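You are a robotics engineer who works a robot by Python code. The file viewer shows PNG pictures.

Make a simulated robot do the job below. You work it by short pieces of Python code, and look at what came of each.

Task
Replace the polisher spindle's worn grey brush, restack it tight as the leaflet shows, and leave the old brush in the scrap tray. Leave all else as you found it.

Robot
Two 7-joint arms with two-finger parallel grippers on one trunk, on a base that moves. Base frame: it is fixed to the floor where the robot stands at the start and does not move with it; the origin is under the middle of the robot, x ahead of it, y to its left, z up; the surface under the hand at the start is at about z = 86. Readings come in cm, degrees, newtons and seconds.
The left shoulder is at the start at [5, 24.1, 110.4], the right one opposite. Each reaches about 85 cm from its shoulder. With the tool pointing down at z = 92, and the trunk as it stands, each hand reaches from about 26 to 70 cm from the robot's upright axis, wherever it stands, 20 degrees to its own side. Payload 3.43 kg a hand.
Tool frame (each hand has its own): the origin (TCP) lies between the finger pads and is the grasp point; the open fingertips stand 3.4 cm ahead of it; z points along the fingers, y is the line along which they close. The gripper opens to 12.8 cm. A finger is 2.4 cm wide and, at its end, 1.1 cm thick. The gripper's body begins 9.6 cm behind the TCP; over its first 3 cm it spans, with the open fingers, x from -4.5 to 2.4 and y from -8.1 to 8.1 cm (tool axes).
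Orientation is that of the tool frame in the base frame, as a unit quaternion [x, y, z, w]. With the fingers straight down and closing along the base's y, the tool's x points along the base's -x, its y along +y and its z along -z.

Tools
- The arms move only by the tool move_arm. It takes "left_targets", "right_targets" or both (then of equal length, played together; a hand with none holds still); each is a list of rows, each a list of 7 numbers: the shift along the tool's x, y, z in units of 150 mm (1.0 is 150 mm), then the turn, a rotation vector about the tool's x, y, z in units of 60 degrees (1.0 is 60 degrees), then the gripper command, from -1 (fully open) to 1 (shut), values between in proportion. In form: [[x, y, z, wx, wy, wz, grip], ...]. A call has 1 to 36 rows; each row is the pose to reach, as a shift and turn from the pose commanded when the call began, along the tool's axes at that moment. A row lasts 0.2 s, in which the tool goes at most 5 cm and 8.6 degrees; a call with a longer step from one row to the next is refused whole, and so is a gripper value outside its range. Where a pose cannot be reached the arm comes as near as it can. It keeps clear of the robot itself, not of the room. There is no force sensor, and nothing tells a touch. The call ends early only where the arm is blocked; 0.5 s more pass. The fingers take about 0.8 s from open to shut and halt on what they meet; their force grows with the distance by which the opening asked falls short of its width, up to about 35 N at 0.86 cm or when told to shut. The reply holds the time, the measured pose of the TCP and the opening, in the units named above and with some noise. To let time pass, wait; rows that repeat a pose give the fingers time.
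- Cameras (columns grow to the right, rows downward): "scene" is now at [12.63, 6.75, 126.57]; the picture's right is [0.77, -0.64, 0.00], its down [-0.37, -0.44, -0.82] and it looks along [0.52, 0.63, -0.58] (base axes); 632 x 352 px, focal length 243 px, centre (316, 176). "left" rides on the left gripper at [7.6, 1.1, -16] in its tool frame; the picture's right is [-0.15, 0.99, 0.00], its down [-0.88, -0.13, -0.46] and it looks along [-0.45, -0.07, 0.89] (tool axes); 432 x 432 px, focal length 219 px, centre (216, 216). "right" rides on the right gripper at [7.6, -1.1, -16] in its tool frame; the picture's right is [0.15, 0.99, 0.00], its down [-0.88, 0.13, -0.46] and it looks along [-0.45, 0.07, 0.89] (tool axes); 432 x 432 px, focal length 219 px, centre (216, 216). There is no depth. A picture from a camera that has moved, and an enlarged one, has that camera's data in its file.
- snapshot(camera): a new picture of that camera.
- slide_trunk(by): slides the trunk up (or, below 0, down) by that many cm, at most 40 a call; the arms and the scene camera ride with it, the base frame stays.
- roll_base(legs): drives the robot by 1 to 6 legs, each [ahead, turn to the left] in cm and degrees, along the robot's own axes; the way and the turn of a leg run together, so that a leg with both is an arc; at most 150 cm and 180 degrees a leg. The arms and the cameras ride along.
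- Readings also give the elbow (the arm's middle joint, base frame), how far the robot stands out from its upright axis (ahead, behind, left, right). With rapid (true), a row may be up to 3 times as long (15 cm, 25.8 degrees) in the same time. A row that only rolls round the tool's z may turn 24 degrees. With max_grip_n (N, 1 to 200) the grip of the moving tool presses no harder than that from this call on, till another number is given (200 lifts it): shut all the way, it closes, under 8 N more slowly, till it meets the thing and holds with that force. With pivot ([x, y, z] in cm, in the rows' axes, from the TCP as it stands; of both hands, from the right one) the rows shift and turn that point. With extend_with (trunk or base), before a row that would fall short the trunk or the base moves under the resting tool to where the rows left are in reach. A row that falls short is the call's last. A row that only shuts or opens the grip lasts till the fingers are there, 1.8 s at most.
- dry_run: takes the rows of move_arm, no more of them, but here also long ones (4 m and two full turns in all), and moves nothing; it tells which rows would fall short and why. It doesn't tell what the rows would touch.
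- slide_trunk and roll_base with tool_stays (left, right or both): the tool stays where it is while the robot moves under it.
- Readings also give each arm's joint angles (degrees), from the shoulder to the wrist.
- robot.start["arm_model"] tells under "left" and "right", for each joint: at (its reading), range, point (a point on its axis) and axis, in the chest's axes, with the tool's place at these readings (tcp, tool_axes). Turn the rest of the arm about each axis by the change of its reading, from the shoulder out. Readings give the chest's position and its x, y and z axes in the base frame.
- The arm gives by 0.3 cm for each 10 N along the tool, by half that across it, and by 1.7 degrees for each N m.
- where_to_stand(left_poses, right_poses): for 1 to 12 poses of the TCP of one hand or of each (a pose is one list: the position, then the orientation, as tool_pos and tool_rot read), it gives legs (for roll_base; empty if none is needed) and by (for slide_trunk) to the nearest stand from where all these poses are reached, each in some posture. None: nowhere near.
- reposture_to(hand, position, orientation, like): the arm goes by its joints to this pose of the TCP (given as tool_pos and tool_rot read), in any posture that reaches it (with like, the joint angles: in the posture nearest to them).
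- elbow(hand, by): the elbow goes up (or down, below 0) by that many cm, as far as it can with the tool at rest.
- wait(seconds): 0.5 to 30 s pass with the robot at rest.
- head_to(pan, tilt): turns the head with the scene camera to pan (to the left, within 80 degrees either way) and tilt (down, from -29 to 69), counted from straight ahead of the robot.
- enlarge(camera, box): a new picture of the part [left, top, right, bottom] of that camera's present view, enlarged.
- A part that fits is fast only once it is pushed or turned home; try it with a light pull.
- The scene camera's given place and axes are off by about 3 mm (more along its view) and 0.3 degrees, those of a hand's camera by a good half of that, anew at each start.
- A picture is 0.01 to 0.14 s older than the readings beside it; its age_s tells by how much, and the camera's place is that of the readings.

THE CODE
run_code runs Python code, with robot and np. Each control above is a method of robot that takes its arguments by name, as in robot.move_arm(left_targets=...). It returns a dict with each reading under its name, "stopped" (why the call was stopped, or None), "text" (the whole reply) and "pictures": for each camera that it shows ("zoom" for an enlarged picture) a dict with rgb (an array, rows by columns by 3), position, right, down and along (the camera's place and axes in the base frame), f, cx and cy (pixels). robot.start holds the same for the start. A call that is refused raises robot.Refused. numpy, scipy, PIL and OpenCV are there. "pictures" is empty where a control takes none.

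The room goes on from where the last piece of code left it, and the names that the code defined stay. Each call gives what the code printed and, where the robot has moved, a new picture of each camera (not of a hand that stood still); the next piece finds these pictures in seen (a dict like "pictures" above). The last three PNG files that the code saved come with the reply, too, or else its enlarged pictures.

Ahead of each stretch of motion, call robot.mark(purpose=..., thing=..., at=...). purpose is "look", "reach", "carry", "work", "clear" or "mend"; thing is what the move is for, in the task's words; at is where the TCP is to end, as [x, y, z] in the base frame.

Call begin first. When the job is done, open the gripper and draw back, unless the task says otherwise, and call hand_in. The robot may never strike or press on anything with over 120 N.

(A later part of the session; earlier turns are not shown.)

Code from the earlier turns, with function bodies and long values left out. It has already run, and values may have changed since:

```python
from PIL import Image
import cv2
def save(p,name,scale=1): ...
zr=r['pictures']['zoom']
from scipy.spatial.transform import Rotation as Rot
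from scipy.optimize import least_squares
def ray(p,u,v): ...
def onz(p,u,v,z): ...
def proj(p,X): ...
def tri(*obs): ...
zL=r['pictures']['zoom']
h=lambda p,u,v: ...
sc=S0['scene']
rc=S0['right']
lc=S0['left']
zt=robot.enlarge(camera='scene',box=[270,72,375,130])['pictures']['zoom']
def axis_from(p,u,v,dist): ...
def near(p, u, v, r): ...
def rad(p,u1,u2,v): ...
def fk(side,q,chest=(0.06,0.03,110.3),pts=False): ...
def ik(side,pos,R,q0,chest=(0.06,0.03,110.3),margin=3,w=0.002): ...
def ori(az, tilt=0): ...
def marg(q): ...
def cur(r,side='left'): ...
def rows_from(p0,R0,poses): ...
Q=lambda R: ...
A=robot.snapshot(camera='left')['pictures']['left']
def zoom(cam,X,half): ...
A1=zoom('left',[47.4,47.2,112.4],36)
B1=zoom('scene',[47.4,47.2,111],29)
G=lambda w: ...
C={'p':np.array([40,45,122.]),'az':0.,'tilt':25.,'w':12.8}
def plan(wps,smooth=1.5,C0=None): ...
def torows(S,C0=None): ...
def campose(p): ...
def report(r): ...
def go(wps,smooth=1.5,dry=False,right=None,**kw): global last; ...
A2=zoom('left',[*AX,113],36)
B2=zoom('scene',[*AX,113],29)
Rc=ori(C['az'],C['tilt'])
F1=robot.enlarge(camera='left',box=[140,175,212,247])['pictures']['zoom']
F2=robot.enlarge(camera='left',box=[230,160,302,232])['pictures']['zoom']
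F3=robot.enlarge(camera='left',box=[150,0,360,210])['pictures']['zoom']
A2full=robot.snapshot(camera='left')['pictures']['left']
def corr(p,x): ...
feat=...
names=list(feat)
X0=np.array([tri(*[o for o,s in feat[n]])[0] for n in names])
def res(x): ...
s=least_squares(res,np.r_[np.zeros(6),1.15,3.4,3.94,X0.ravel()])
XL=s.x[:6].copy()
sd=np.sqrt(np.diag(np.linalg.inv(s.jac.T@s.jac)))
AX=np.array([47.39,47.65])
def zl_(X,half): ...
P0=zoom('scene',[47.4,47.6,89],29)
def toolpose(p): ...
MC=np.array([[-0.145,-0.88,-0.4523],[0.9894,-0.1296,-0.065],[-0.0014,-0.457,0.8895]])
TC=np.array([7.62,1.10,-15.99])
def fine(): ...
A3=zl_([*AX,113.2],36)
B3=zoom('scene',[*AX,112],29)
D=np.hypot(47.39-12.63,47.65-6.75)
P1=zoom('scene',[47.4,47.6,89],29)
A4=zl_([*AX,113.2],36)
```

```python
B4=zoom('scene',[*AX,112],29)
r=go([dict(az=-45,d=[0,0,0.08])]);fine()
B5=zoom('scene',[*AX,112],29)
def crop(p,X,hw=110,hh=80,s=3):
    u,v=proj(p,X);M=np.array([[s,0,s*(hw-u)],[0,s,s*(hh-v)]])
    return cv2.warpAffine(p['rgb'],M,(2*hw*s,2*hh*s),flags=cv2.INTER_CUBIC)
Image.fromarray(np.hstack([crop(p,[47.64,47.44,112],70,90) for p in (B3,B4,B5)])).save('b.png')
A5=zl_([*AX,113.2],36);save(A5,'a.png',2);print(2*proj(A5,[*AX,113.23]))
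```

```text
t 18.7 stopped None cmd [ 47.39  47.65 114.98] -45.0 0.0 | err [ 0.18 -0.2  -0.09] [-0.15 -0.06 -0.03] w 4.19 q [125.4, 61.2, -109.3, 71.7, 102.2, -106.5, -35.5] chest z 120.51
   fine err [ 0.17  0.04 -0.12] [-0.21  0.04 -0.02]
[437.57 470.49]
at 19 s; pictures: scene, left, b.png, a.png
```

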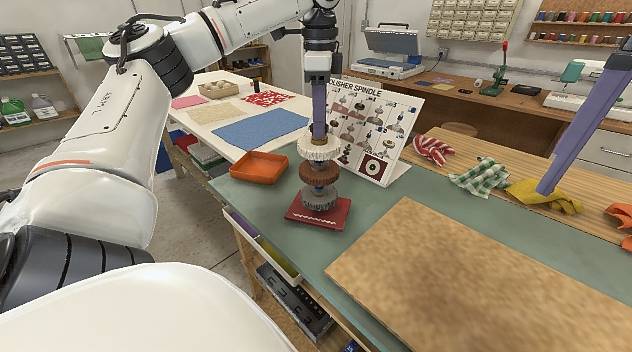

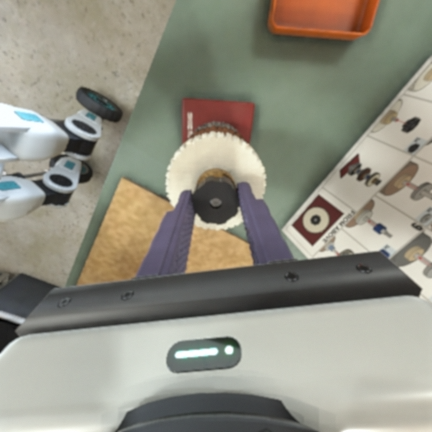

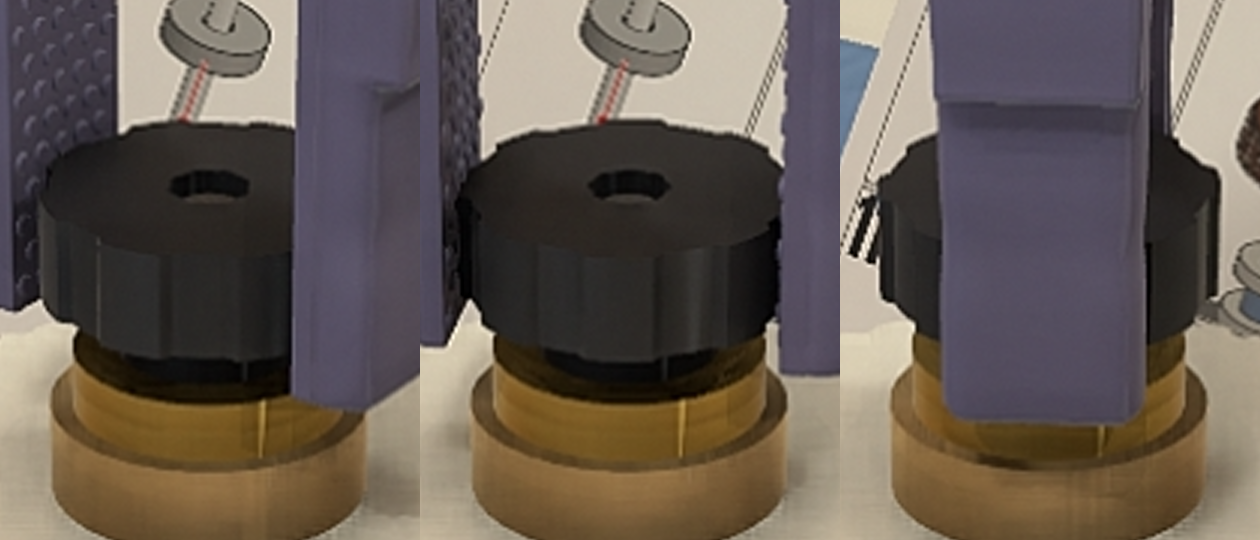

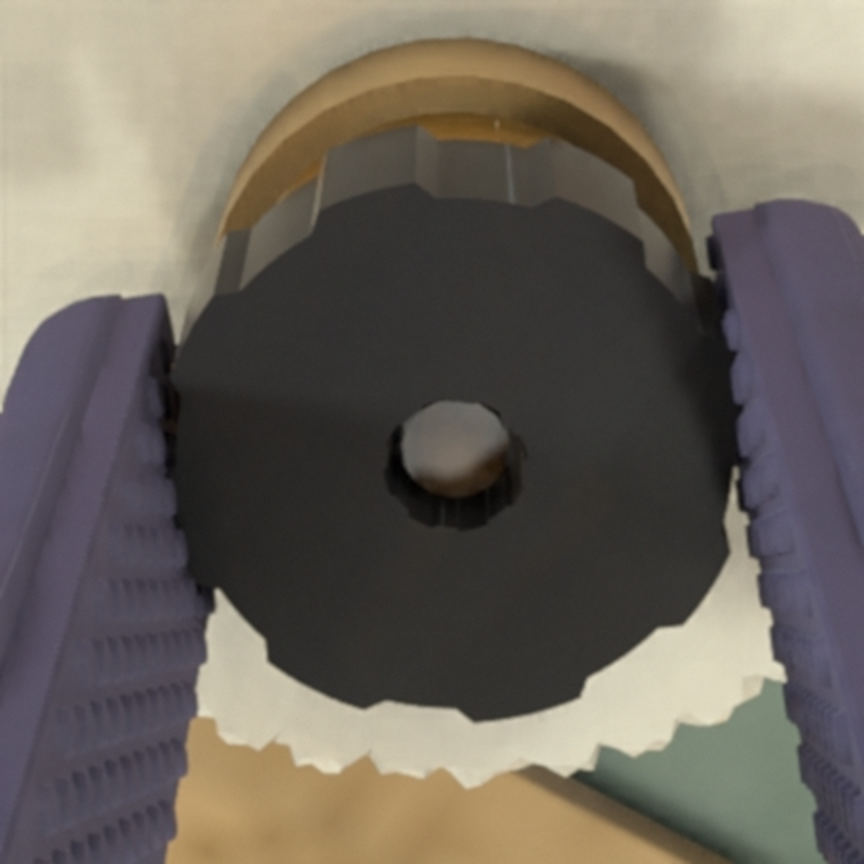

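```python
try:
    r=go([dict(az=155,d=[0,0,0.2],om=22)])
except robot.Refused as e:
    print('refused',e)
    r=go([dict(az=155,om=22)])
fine()
B6=zoom('scene',[*AX,112],29)
Image.fromarray(np.hstack([crop(p,[47.64,47.44,112],70,90) for p in (B3,B4,B6)])).save('b.png')
A6=zl_([*AX,113.2],36);save(A6,'a.png',2);print(2*proj(A6,[*AX,113.23]))
```

```text
t 21.2 stopped None cmd [ 47.39  47.65 115.18] 155.0 0.0 | err [-0.14  0.02 -0.18] [0.14 0.09 0.18] w 4.19 q [131.9, 59.9, -119.9, 72.0, 106.5, -103.4, 163.7] chest z 120.6
   fine err [-0.06  0.2  -0.19] [ 0.22  0.05 -0.09]
[440.98 464.06]
at 21 s; pictures: scene, left, b.png, a.png
```

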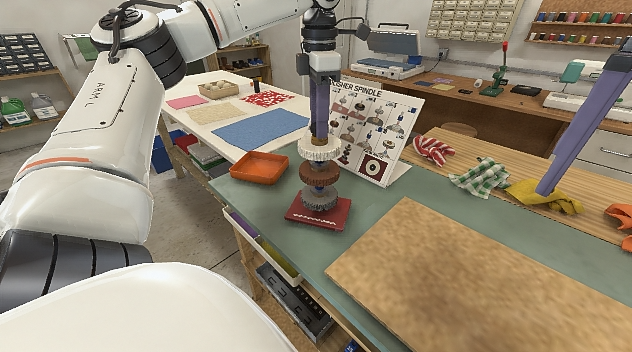

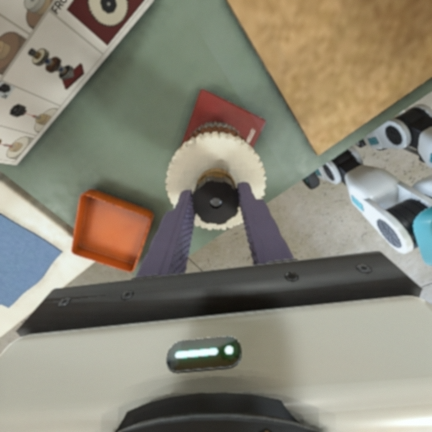

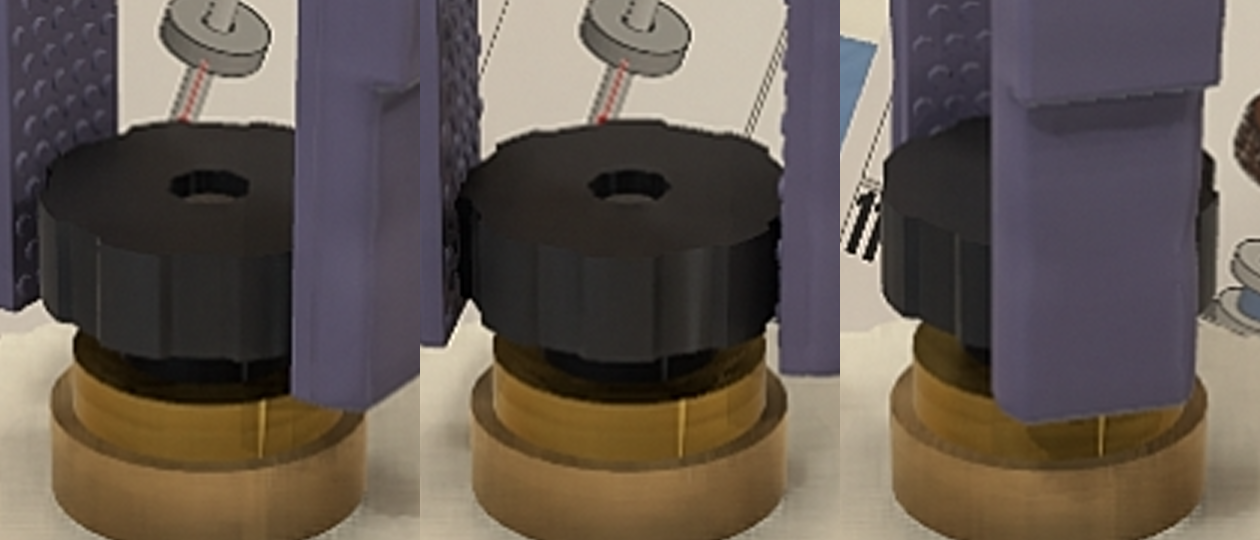

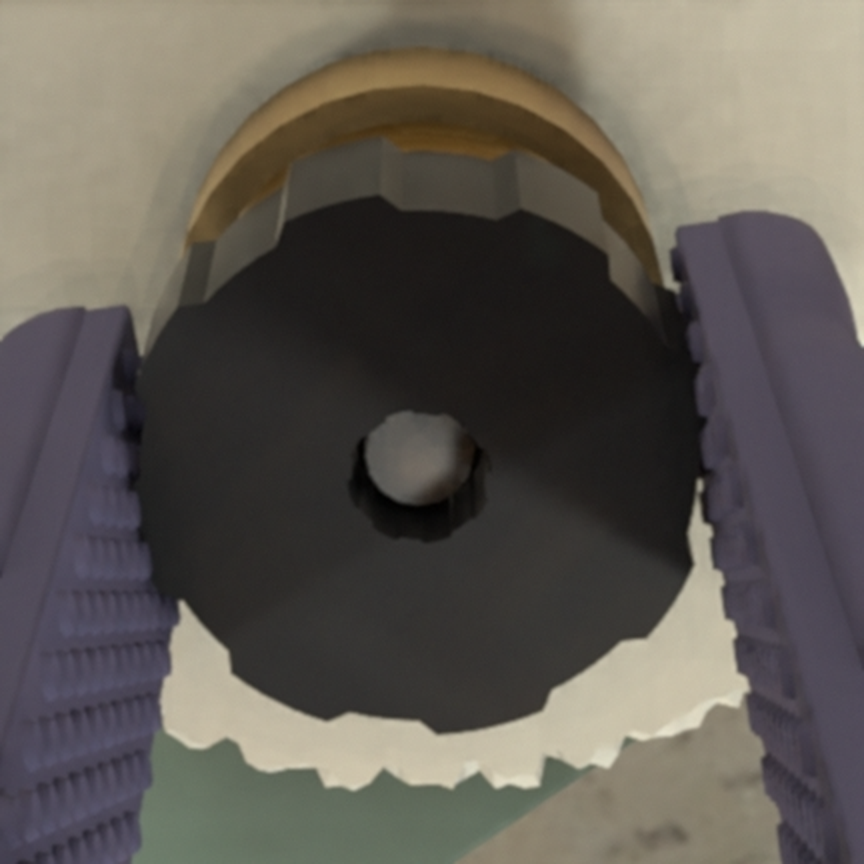

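```python
TC=np.array([7.64,1.11,-15.99])
def intool(p):   # the same left picture with its camera placed in the tool frame
    q=dict(p);q.update(position=TC.copy(),right=MC[:,0],down=MC[:,1],along=MC[:,2]);return corr(q,XL)
print('nut in tool',onz(intool(A3),216,226,1.67),onz(intool(A6),210,238,1.67))
NB=[180,166,252,238]
def nutpic():
    return robot.enlarge(camera='left',box=NB)['pictures']['zoom']
N=[nutpic()]
turned=320.
def stroke_off(bias=0.15):
    global turned
    z=114.9+turned/360*0.15
    go([dict(w=6.0,n=2),dict(az=-172,p=[*AX,z],om=23),],smooth=1)
    go([dict(w=0,n=1)],smooth=0)
    turned+=329
    go([dict(az=157,p=[*AX,114.9+turned/360*0.15+bias],om=23)],smooth=1);fine()
    N.append(nutpic())
stroke_off()
B7=zoom('scene',[*AX,112],29)
Image.fromarray(np.hstack([crop(p,[47.64,47.44,112],70,90) for p in (B3,B6,B7)])).save('b.png')
Image.fromarray(np.hstack([p['rgb'] for p in N[-2:]])).resize((1728,864),Image.LANCZOS).save('a.png')
```

```text
nut in tool [0.13 0.01 1.67] [0.13 0.01 1.67]
t 25.2 stopped None cmd [ 47.39  47.65 115.03] -172.0 0.0 | err [0.07 0.09 0.01] [ 0.11  0.01 -0.43] w 5.98 q [121.2, 61.8, -102.8, 71.7, 99.2, -108.7, -162.6] chest z 120.7
t 26.5 stopped None cmd [ 47.39  47.65 115.03] -172.0 0.0 | err [ 0.09  0.05 -0.  ] [-0.01  0.11 -0.09] w 4.18 q [121.1, 61.8, -102.7, 71.7, 99.3, -108.7, -162.2] chest z 120.7
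t 30.1 stopped None cmd [ 47.39  47.65 115.32] 157.0 0.0 | err [ 0.06 -0.07 -0.07] [0.   0.   0.16] w 4.18 q [131.8, 59.7, -119.6, 71.6, 106.6, -103.4, 165.6] chest z 120.66
   fine err [ 0.07 -0.01 -0.11] [ 0.03 -0.13  0.05]
at 30 s; pictures: scene, b.png, a.png
```

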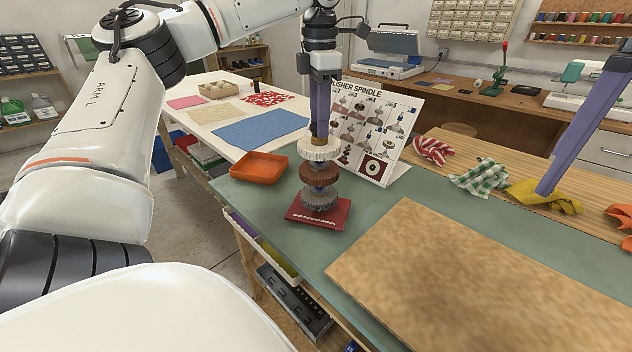

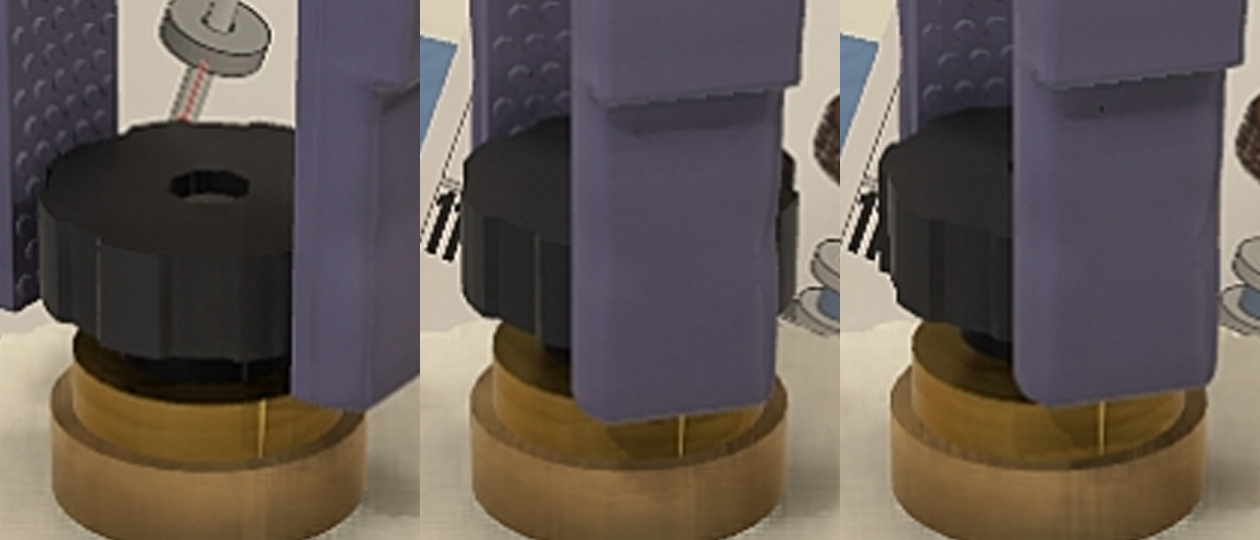

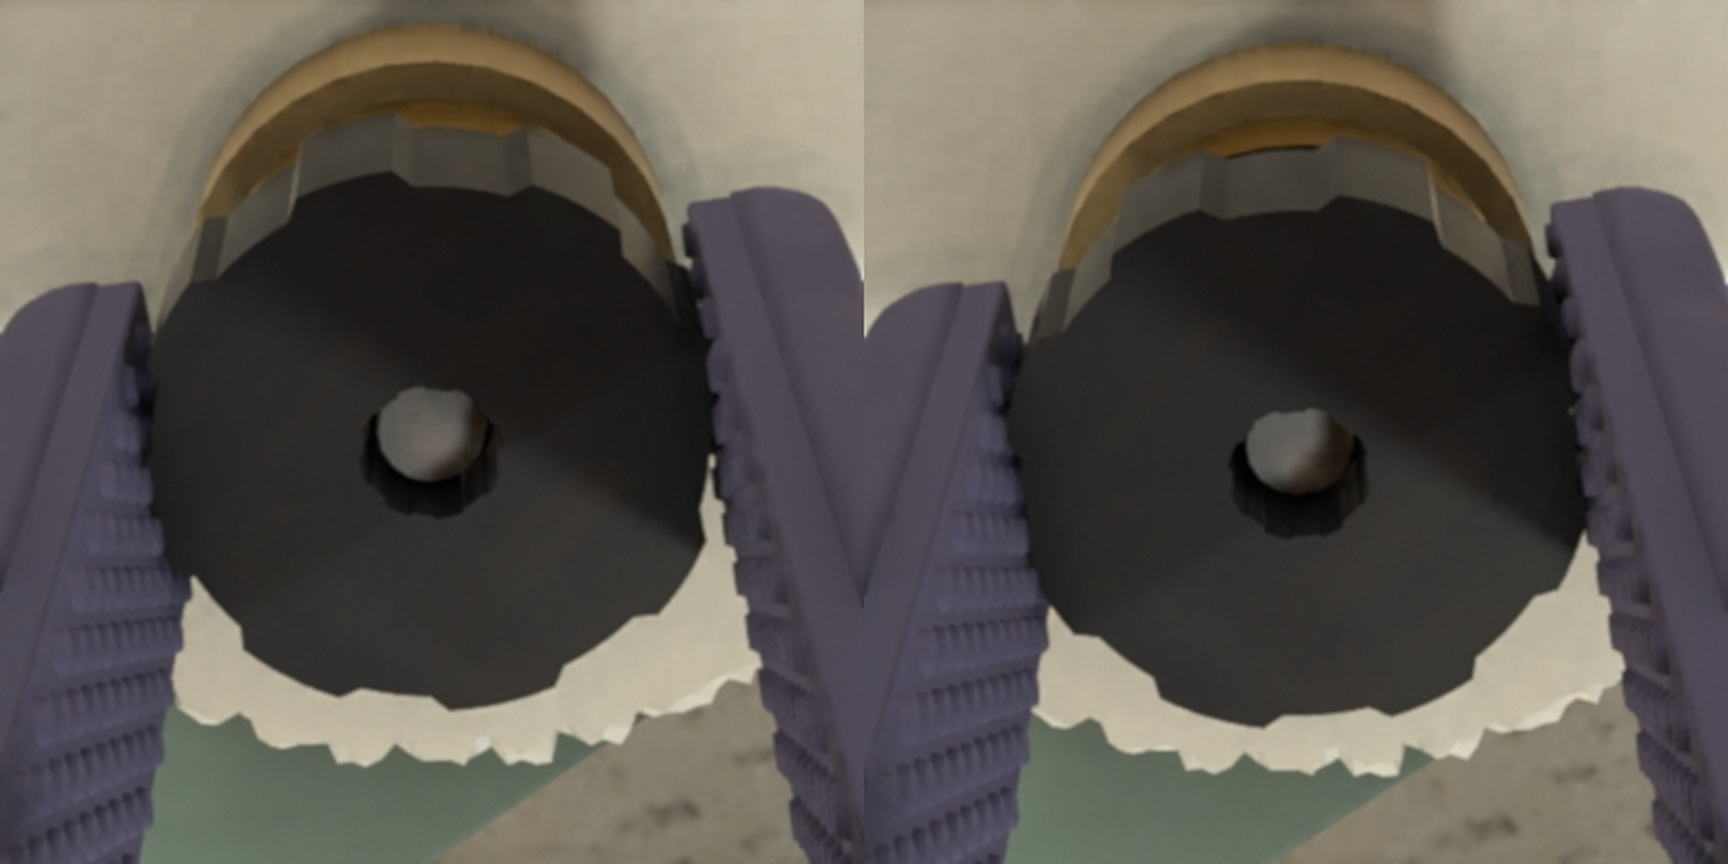

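```python
def nutrise(p):
    c=crop(p,[47.64,47.44,112],70,90).astype(int)
    m=(c.max(2)<85)&(c[...,2]-c[...,0]<6)
    # lower edge of the knob and its top edge, left of the near finger
    tops=[]
    for u in range(75,140,5):
        col=np.convolve(m[:,u],np.ones(40),'valid');i=np.argmax(col>=38);tops.append(i)
    return np.mean(tops)
ref=nutrise(B3);k=3*1450/58.6*np.cos(np.radians(23.7))
print([round((ref-nutrise(p))/k,2) for p in (B3,B6,B7)])
Bs=[B7]
for i in range(2):
    stroke_off(0.25)
    Bs.append(zoom('scene',[*AX,112],29));rise=(ref-nutrise(Bs[-1]))/k
    print('turned',turned,'rise',round(rise,2),'thread',round(turned/360*.15,2))
    if rise>turned/360*.15+0.13:break
Image.fromarray(np.hstack([crop(p,[47.64,47.44,112],70,90) for p in Bs[-3:]])).save('b.png')
Image.fromarray(np.hstack([p['rgb'] for p in N[-2:]])).resize((1728,864),Image.LANCZOS).save('a.png')
```

```text
[np.float64(0.0), np.float64(-0.27), np.float64(-0.12)]
t 34.1 stopped None cmd [ 47.39  47.65 115.17] -172.0 0.0 | err [-0.11  0.11 -0.11] [0.21 0.24 0.02] w 5.96 q [121.9, 61.6, -103.8, 71.6, 99.6, -108.7, -162.3] chest z 120.71
t 35.2 stopped None cmd [ 47.39  47.65 115.17] -172.0 0.0 | err [ 0.02 -0.11 -0.03] [-0.22 -0.13 -0.2 ] w 4.17 q [121.9, 62.0, -103.6, 72.0, 99.7, -108.4, -162.3] chest z 120.71
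t 38.8 stopped None cmd [ 47.39  47.65 115.56] 157.0 0.0 | err [-0.1  -0.08 -0.32] [-0.22  0.05  0.04] w 4.17 q [132.0, 59.8, -119.7, 71.7, 106.8, -103.5, 165.6] chest z 120.68
   fine err [ 0.08  0.13 -0.43] [-0.13 -0.06 -0.04]
turned 978.0 rise 0.04 thread 0.41
t 42.8 stopped None cmd [ 47.39  47.65 115.31] -172.0 0.0 | err [-0.07 -0.08 -0.03] [-0.12  0.11 -0.2 ] w 5.99 q [122.2, 61.5, -103.8, 71.4, 99.8, -108.8, -162.6] chest z 120.54
t 43.8 stopped None cmd [ 47.39  47.65 115.31] -172.0 0.0 | err [-0.08 -0.09 -0.03] [-0.01  0.11 -0.32] w 4.15 q [122.2, 61.5, -103.8, 71.4, 99.7, -108.8, -162.5] chest z 120.55
t 47.4 stopped None cmd [ 47.39  47.65 115.69] 157.0 0.0 | err [ 0.05 -0.12 -0.23] [0.05 0.22 0.04] w 4.15 q [131.7, 59.6, -119.2, 71.4, 106.4, -103.8, 165.6] chest z 120.77
   fine err [ 0.06  0.04 -0.29] [ 0.09  0.   -0.05]
turned 1307.0 rise 0.14 thread 0.54
at 47 s; pictures: scene, b.png, a.png
```

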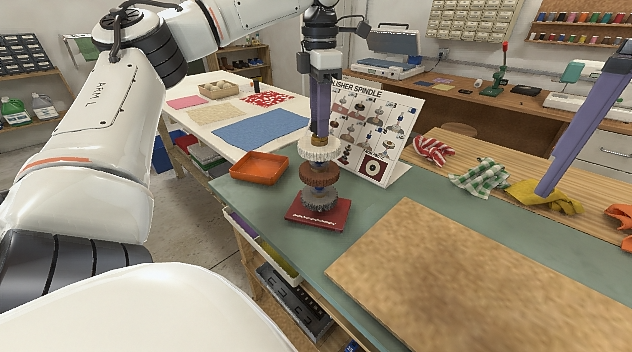

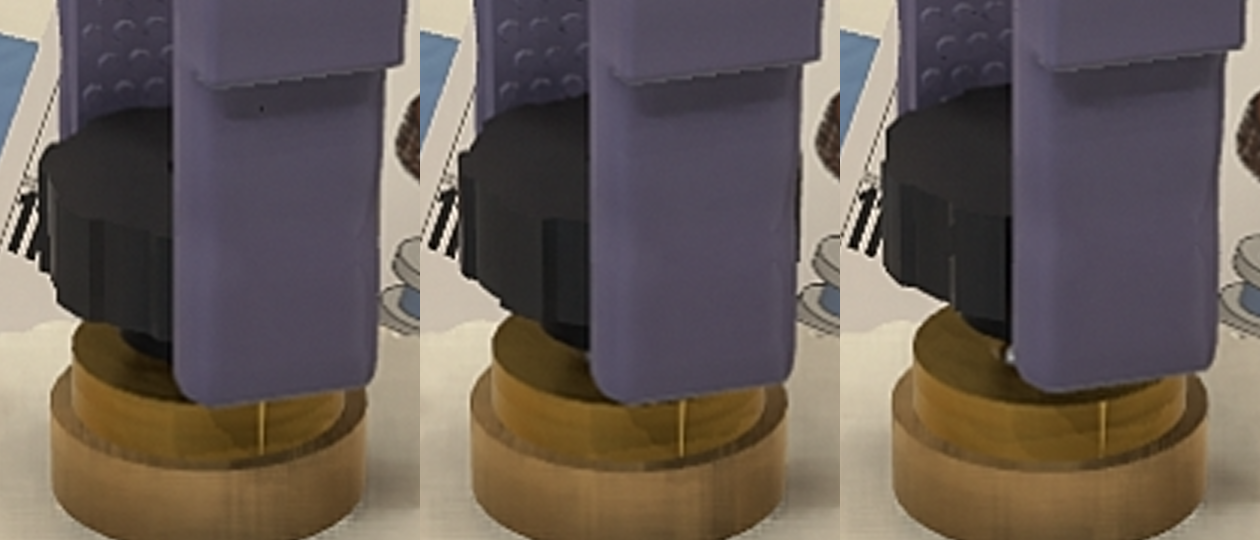

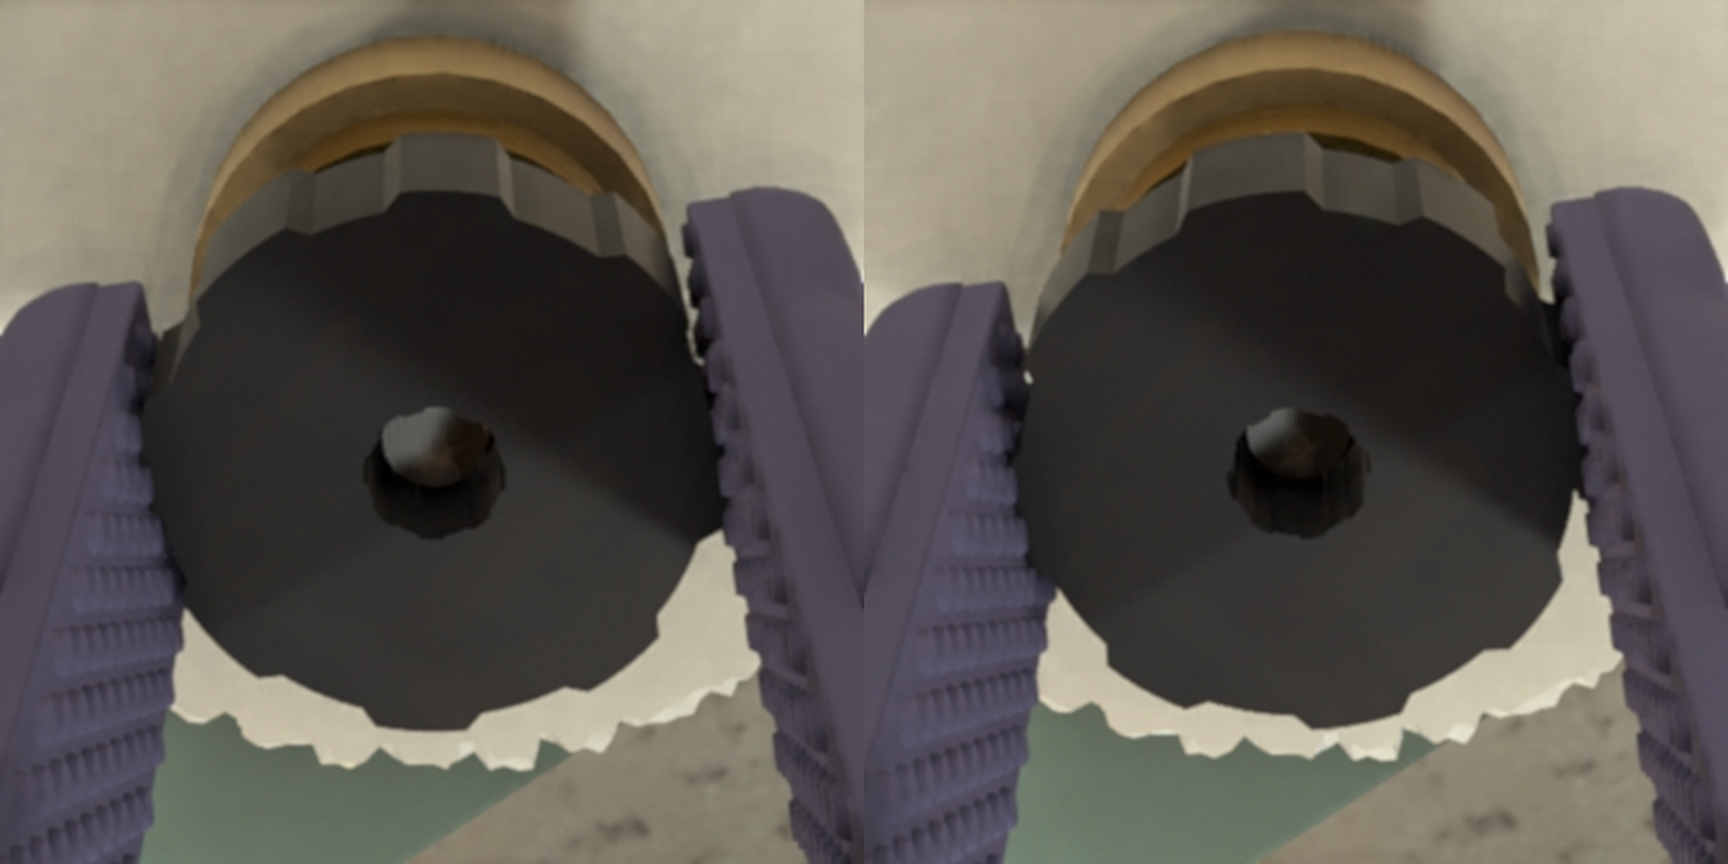

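```python
def more(n):
  for i in range(n):
    stroke_off(0.25)
    Bs.append(zoom('scene',[*AX,112],29));rise=(ref-nutrise(Bs[-1]))/k+0.39
    print('turned',turned,'rise',round(rise,2),'thread',round(turned/360*.15,2))
    if abs(rise-turned/360*.15)>0.1:break
  Image.fromarray(np.hstack([crop(p,[47.64,47.44,112.5],70,100) for p in Bs[-3:]])).save('b.png')
  Image.fromarray(np.hstack([p['rgb'] for p in N[-2:]])).resize((1728,864),Image.LANCZOS).save('a.png')
more(3)
```

```text
t 51.5 stopped None cmd [ 47.39  47.65 115.44] -172.0 0.0 | err [-0.08  0.04  0.03] [ 0.11  0.01 -0.32] w 5.93 q [122.6, 61.7, -103.8, 71.6, 99.7, -109.1, -162.6] chest z 120.5
t 52.7 stopped None cmd [ 47.39  47.65 115.44] -172.0 0.0 | err [ 0.01 -0.14  0.02] [-0.01  0.11  0.15] w 4.18 q [122.4, 61.6, -103.7, 71.4, 99.9, -109.1, -162.3] chest z 120.5
t 56.4 stopped None cmd [ 47.39  47.65 115.83] 157.0 0.0 | err [-0.07 -0.07 -0.  ] [-0.05 -0.22  0.16] w 4.18 q [131.8, 59.7, -118.5, 71.2, 106.2, -104.3, 165.5] chest z 120.73
   fine err [-0.14  0.29  0.02] [-0.04 -0.21  0.11]
turned 1636.0 rise 0.9 thread 0.68
at 56 s; pictures: scene, left, b.png, a.png
```

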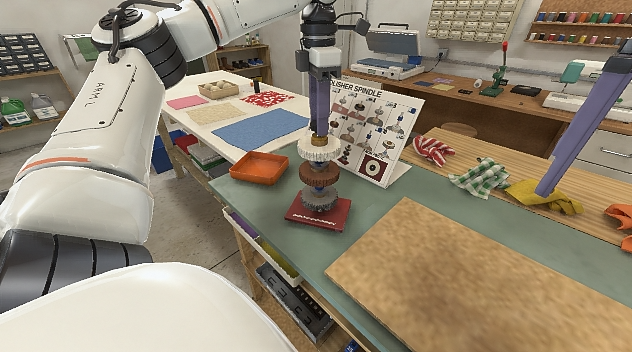

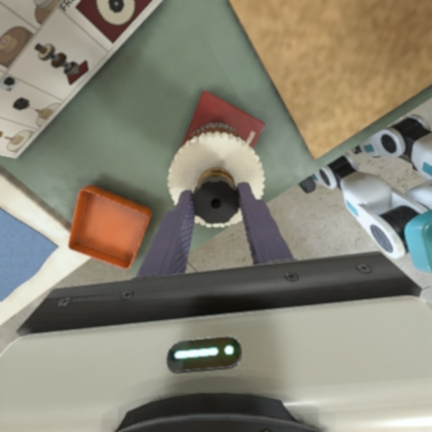

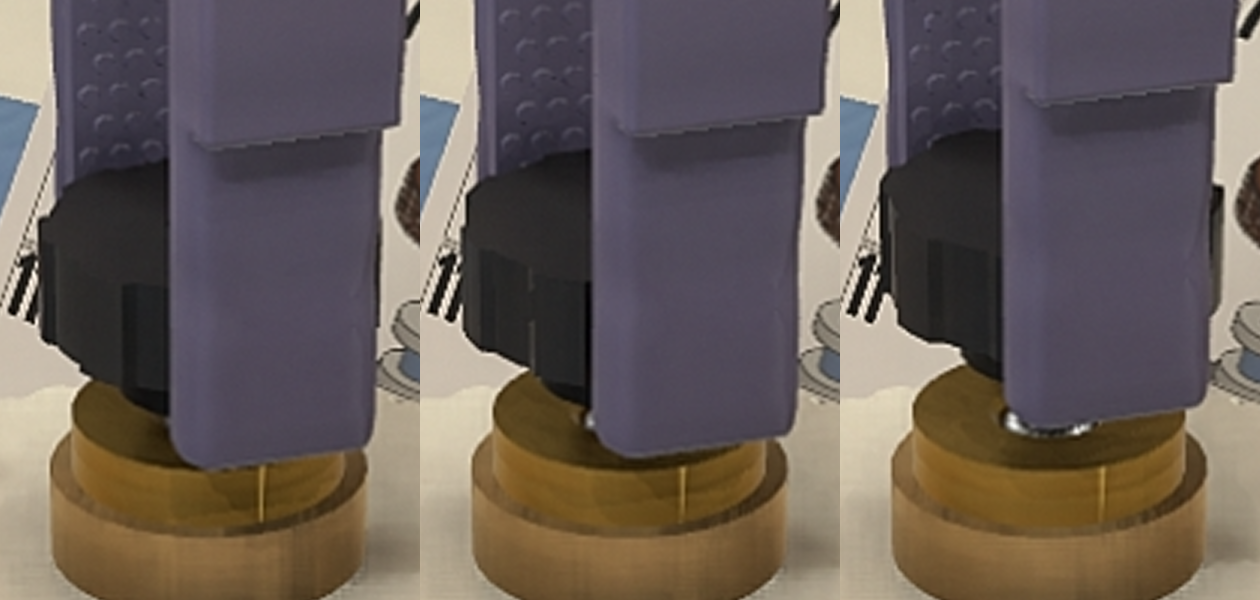

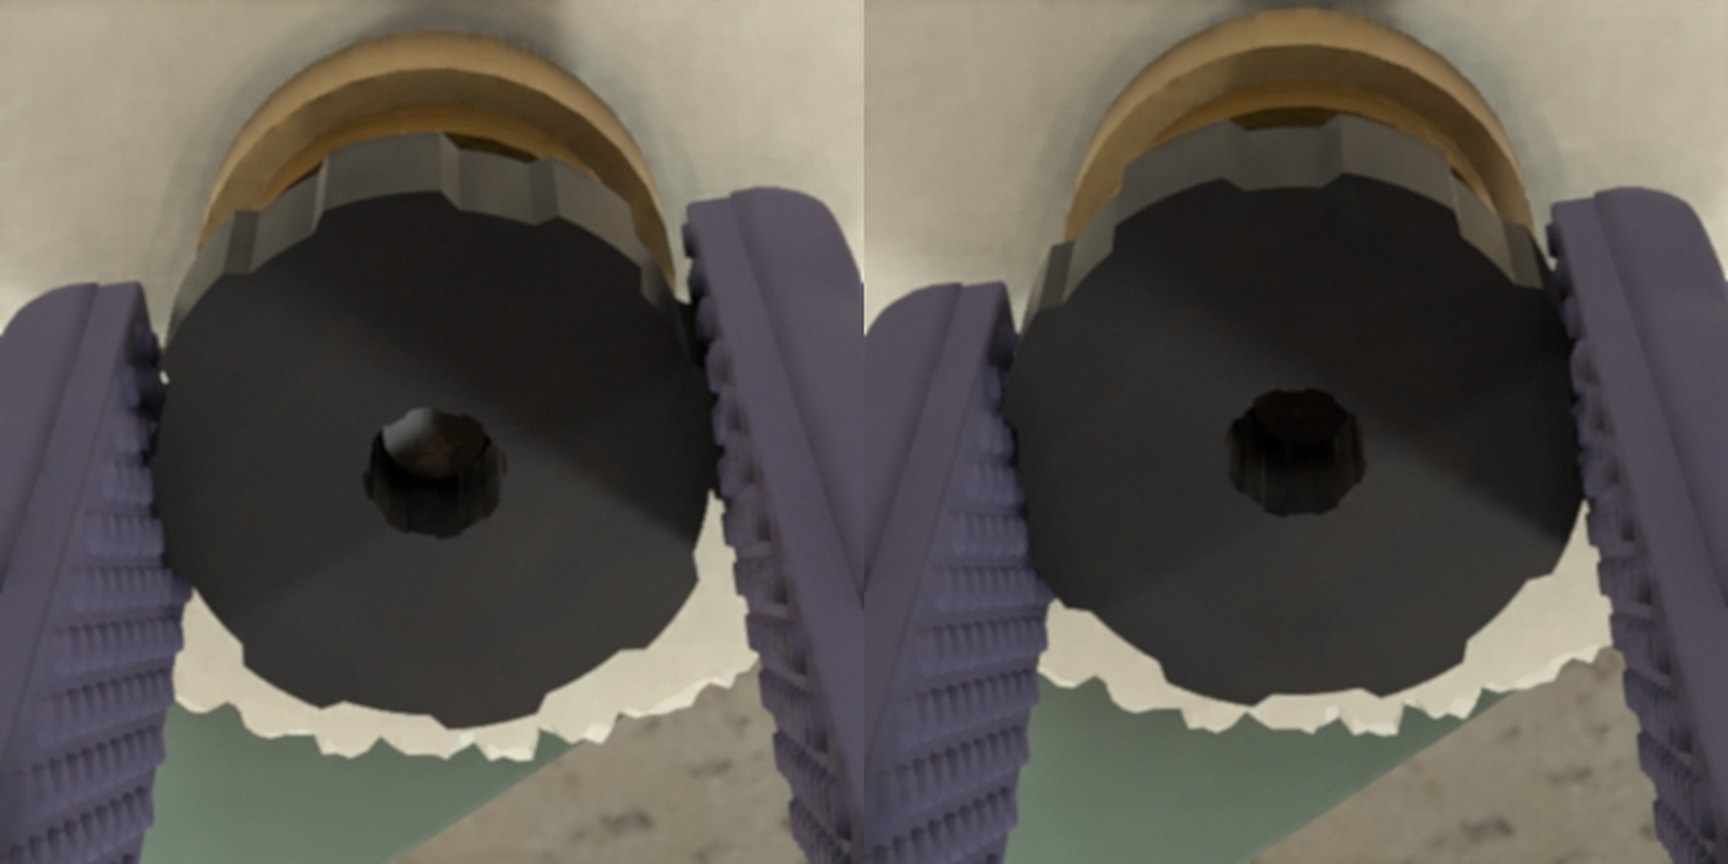

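```python
def ortho(p,z,xr,yr,res=0.1):
    xs=np.arange(*xr,res);ys=np.arange(*yr,res);X,Y=np.meshgrid(xs,ys,indexing='ij')
    uv=proj(p,np.stack([X,Y,np.full_like(X,z)],-1)).astype(np.float32)-0.5
    return cv2.remap(p['rgb'],uv[...,0],uv[...,1],cv2.INTER_CUBIC)
def bp(im):
    g=im.astype(np.float32).mean(2);g=cv2.GaussianBlur(g,(0,0),3)-cv2.GaussianBlur(g,(0,0),12);return g
def sweep(p,q,xr,yr,zs=np.arange(85,88.6,0.1)):
    best=[]
    for z in zs:
        a=bp(ortho(p,z,xr,yr));b=bp(ortho(q,z,xr,yr));best.append((a*b).sum()/np.sqrt((a*a).sum()*(b*b).sum()))
    i=int(np.argmax(best));return round(zs[i],2),round(best[i],2)
Acur=corr(robot.snapshot(camera='left')['pictures']['left'],XL);Rcur=robot.snapshot(camera='right')['pictures']['right'];Scur=robot.snapshot(camera='scene')['pictures']['scene']
V={'A':corr(A,XL),'A2':corr(A2full,XL),'cur':Acur,'R':Rcur,'R0':rc,'S':Scur,'S0':sc,'L0':corr(lc,XL)}
import itertools
for a,b in itertools.combinations(V,2):
    print(a,b,sweep(V[a],V[b],(42,54),(16,29)),round(np.linalg.norm(V[a]['position']-V[b]['position'])),end=' | ')
robot.mark(purpose='look',thing='new brush and room at the right',at=[*C['p']])
r=robot.head_to(pan=-25,tilt=38);SR=r['pictures']['scene'];save(SR,'a.png',2)
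```

```text
A A2 (np.float64(87.5), np.float32(0.97)) 30 | A cur (np.float64(87.5), np.float32(0.83)) 28 | A R (np.float64(87.1), np.float32(0.97)) 48 | A R0 (np.float64(87.2), np.float32(0.57)) 48 | A S (np.float64(85.9), np.float32(0.97)) 42 | A S0 (np.float64(86.2), np.float32(0.91)) 42 | A L0 (np.float64(86.4), np.float32(0.2)) 5 | A2 cur (np.float64(87.4), np.float32(0.92)) 6 | A2 R (np.float64(87.1), np.float32(0.89)) 53 | A2 R0 (np.float64(87.2), np.float32(0.52)) 53 | A2 S (np.float64(86.6), np.float32(0.32)) 60 | A2 S0 (np.float64(86.7), np.float32(0.31)) 61 | A2 L0 (np.float64(87.0), np.float32(0.21)) 34 | cur R (np.float64(86.8), np.float32(0.78)) 49 | cur R0 (np.float64(87.0), np.float32(0.42)) 48 | cur S (np.float64(86.5), np.float32(0.09)) 56 | cur S0 (np.float64(86.7), np.float32(0.09)) 56 | cur L0 (np.float64(87.2), np.float32(0.18)) 31 | R R0 (np.float64(88.2), np.float32(0.7)) 10 | R S (np.float64(87.5), np.float32(0.28)) 25 | R S0 (np.float64(87.2), np.float32(0.32)) 28 | R L0 (np.float64(87.0), np.float32(0.21)) 47 | R0 S (np.float64(87.8), np.float32(0.19)) 26 | R0 S0 (np.float64(87.3), np.float32(0.18)) 25 | R0 L0 (np.float64(87.0), np.float32(0.07)) 46 | S S0 (np.float64(87.4), np.float32(0.99)) 10 | S L0 (np.float64(86.1), np.float32(0.23)) 38 | S0 L0 (np.float64(86.4), np.float32(0.23)) 38 | Traceback (most recent call last):
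  File "code26", line 18, in <module>
    r=robot.head_to(pan=-25,tilt=38);SR=r['pictures']['scene'];save(SR,'a.png',2)
                                        ~~~~~~~~~~~~~^^^^^^^^^
KeyError: 'scene'
at 58 s; pictures: scene
```

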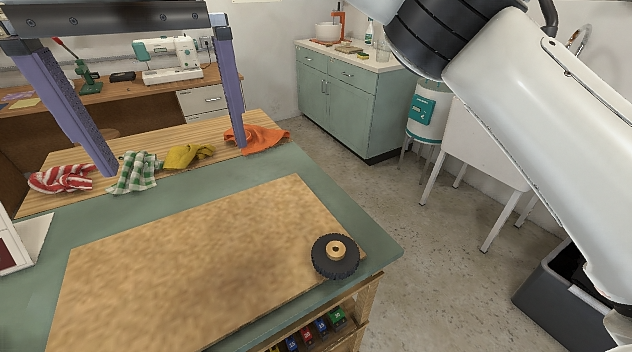

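```python
SR=robot.snapshot(camera='scene')['pictures']['scene']
ZR=robot.enlarge(camera='scene',box=[283,226,388,285])['pictures']['zoom'];save(ZR,'a.png',2)
r=robot.head_to(pan=35,tilt=40);last=r
p0,R0=cur(r,'right');print(p0)
RP=np.array([36,-44,122.])
def right_park(n):
    s=np.linspace(0,1,n+1)[1:];s=s*s*(3-2*s)
    return rows_from(np.array([44.05,0.35,123.9]),ori(0),[(np.array([44.05,0.35,123.9])*(1-t)+RP*t,ori(-25*t,20*t),-1) for t in s])
print(robot.dry_run(right_targets=right_park(18))['text'])
go([dict(d=[0,0,2.4],v=1.2),dict(p=[42,13,97],az=0),dict(p=[42,13,92.2])],dry=True)
```

```text
[ 44.11   0.45 123.96]
every row is in reach
24 rows; every row is in reach
at 60 s; pictures: scene, a.png
```

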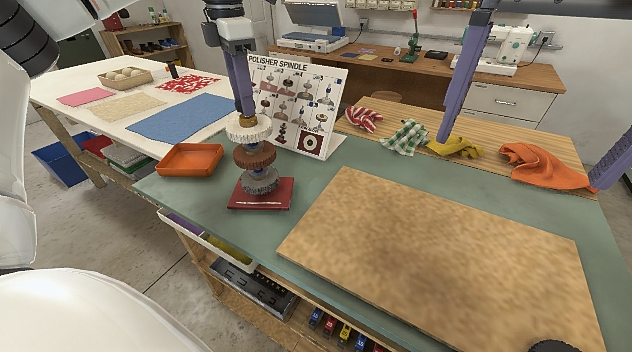

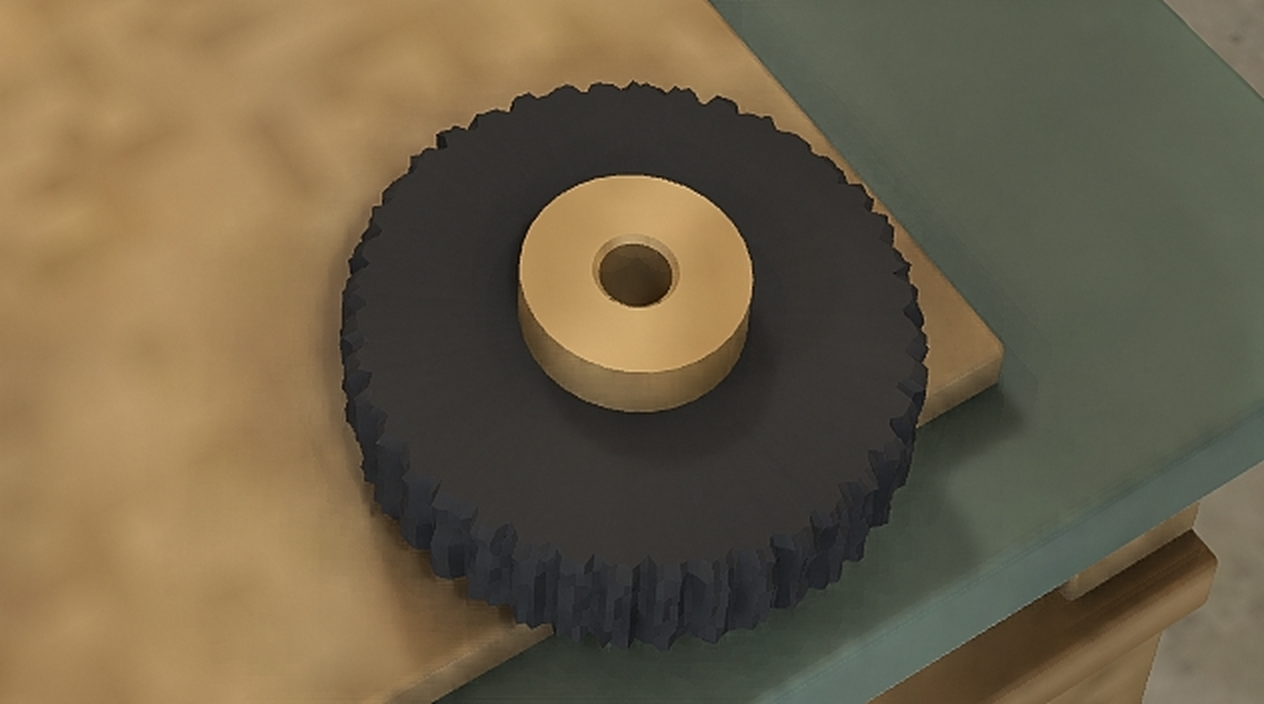

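```python
print('new brush hub top',tri(h(ZR,636,271),h(zr,352,417)))
BZ=87.3
spot={'nut':(42,13),'brass':(48,13),'sp9':(54,13),'w8':(60.5,14),'white':(45,25),'brown':(58,26),'sp5':(47,4)}
robot.mark(purpose='carry',thing='spindle nut',at=[42,13,91.2])
def right_park(n):
    m=int(n*0.75);s=np.minimum(np.arange(1,n+1)/m,1);s=s*s*(3-2*s)
    return rows_from(np.array([44.05,0.35,123.9]),ori(0),[(np.array([44.05,0.35,123.9])*(1-t)+RP*t,ori(-25*t,20*t),-1) for t in s])
r=go([dict(d=[0,0,2.8],v=0.9),dict(p=[46,36,117.5],az=110),dict(p=[42,13,96],az=10),dict(p=[42,13,92.2],az=0,v=2)],right=right_park)
print(r['right_tool_pos'],r['right_joint angles'])
T1=zoom('scene',[47.6,47.4,111],29);save(T1,'a.png',2)
S1=zoom('scene',[42,13,89],29);save(S1,'b.png',2)
Bn=corr(robot.snapshot(camera='left')['pictures']['left'],XL)
for n in ('A','A2','cur'):print(n,sweep(Bn,V[n],(39,47),(19,28)),sweep(Bn,V[n],(39,46),(0,8)))
```

```text
new brush hub top (array([ 42.45, -21.36,  90.9 ]), [0.07, 0.07])
t 65.3 stopped None cmd [42.  13.  92.2] 0.0 0.0 | err [ 0.06 -0.24  0.04] [-0.11  0.34 -0.11] w 4.18 q [101.5, 33.1, -112.5, 108.0, 94.7, -71.8, 72.2] chest z 120.46
[36.03, -43.94, 122.09] [143.7, 80.8, -99.5, 112.1, 97.8, -115.7, 54.2]
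A (np.float64(86.8), np.float32(0.98)) (np.float64(86.2), np.float32(0.08))
A2 (np.float64(86.9), np.float32(0.83)) (np.float64(87.0), np.float32(0.47))
code26:10: RuntimeWarning: invalid value encountered in scalar divide
  a=bp(ortho(p,z,xr,yr));b=bp(ortho(q,z,xr,yr));best.append((a*b).sum()/np.sqrt((a*a).sum()*(b*b).sum()))
cur (np.float64(86.7), np.float32(0.63)) (np.float64(86.4), np.float32(nan))
at 65 s; pictures: scene, right, left, a.png, b.png
```

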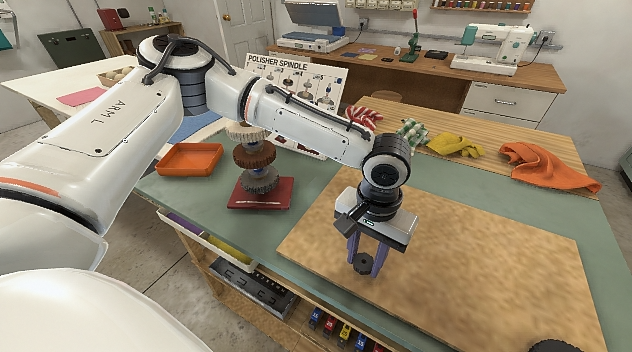

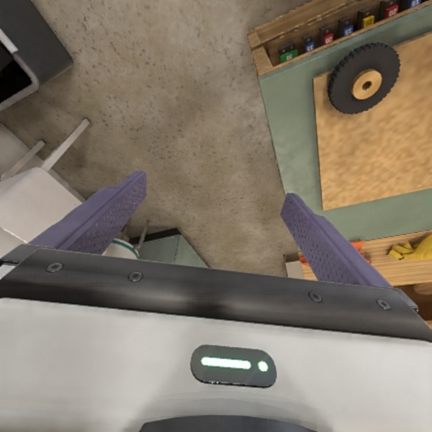

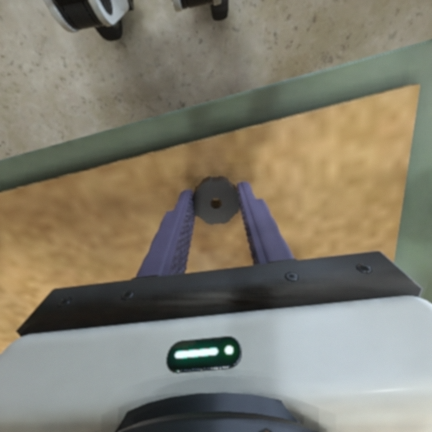

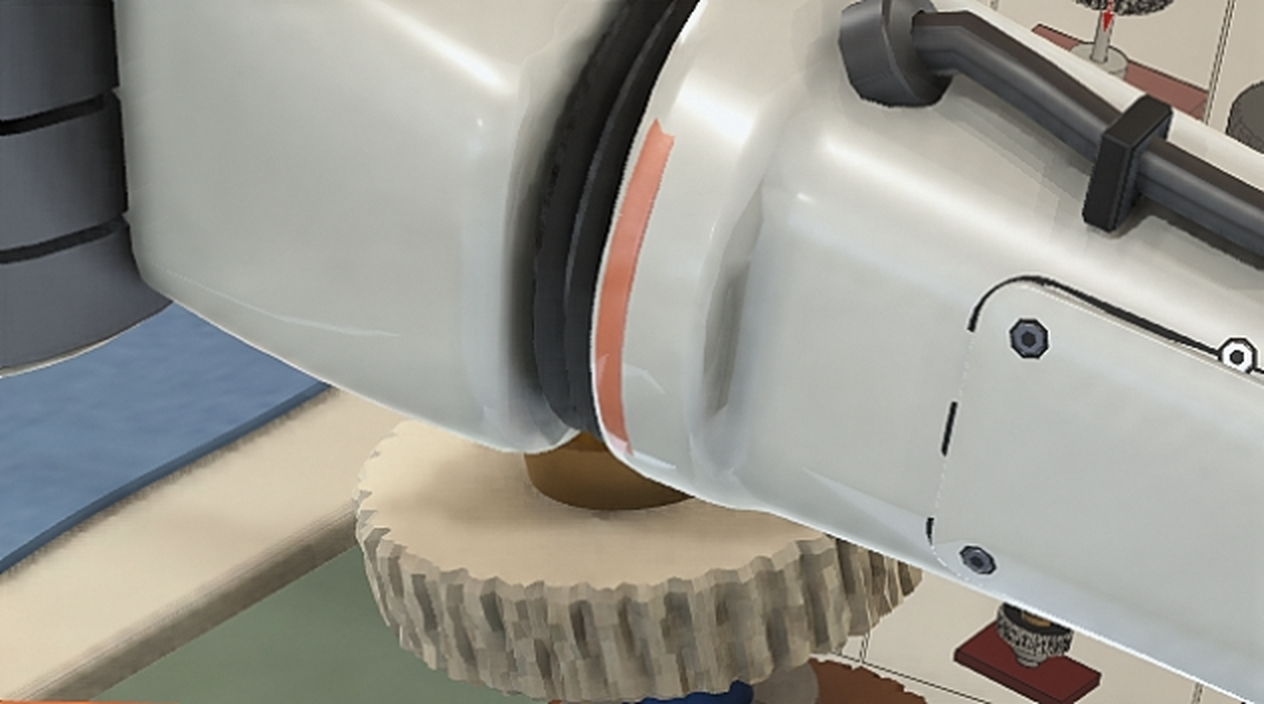

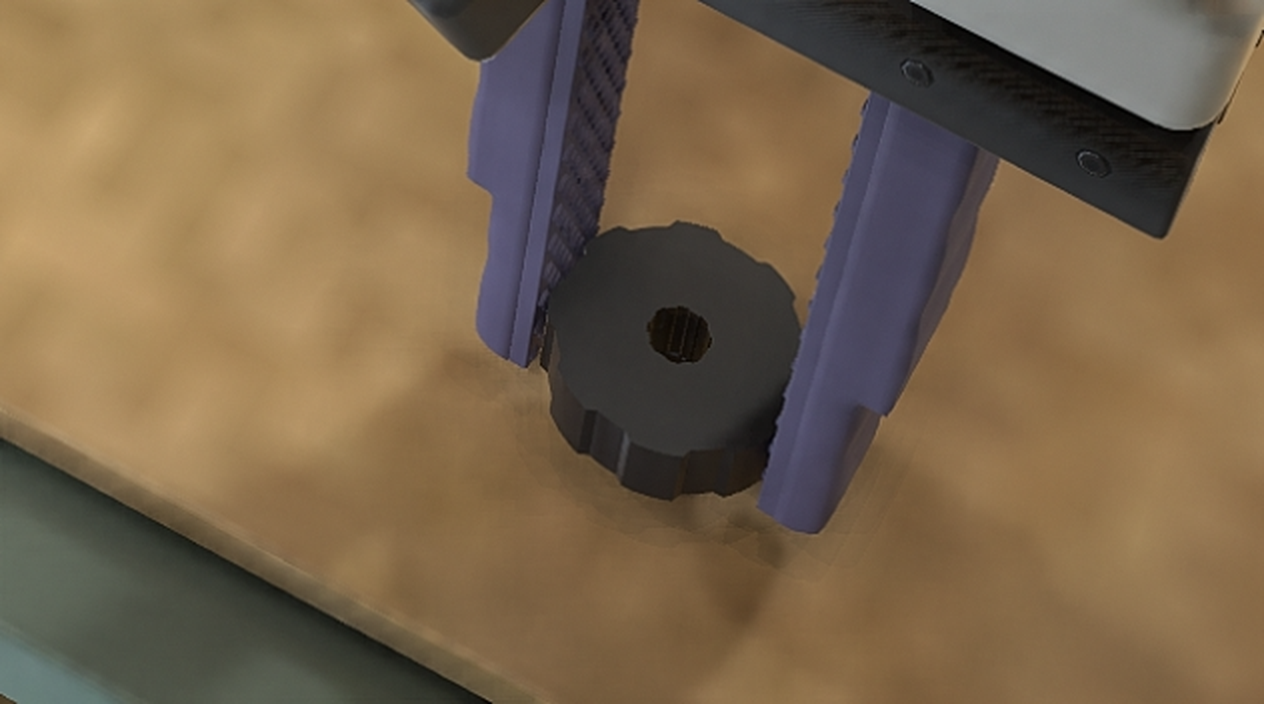

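```python
r=go([dict(p=[42,13,90.7],v=0.7)]);fine()
S2=zoom('scene',[42,13,89],29);save(S2,'b.png',2)
Bn2=corr(robot.snapshot(camera='left')['pictures']['left'],XL)
def track(p,q,X,hw=25):
    a=crop(p,X,hw,hw,4);b=crop(q,X,hw+30,hw+30,4)
    m=cv2.matchTemplate(b,a,cv2.TM_CCOEFF_NORMED);_,mx,_,loc=cv2.minMaxLoc(m)
    return (np.array(loc)-120)/4,round(mx,3)
Xn=onz(S1,679/2,334/2,90.5);print(Xn,track(S1,S2,Xn,40),proj(S1,Xn+[0,0,-1.5])-proj(S1,Xn))
print(sweep(Bn2,V['A'],(39,47),(19,28)),sweep(Bn2,V['A2'],(39,47),(19,28)))
```

```text
t 66.4 stopped None cmd [42.  13.  90.7] 0.0 0.0 | err [0.04 0.01 0.32] [-0.11  0.34  0.  ] w 4.17 q [99.9, 32.9, -113.1, 107.7, 93.1, -70.8, 72.5] chest z 120.41
   fine err [-0.02 -0.09  0.2 ] [-0.06  0.31 -0.16]
[41.74 12.26 90.5 ] (array([-7.25, 20.25]), 0.979) [-5.5  23.53]
(np.float64(86.7), np.float32(0.93)) (np.float64(86.8), np.float32(0.86))
at 66 s; pictures: scene, left, b.png
```

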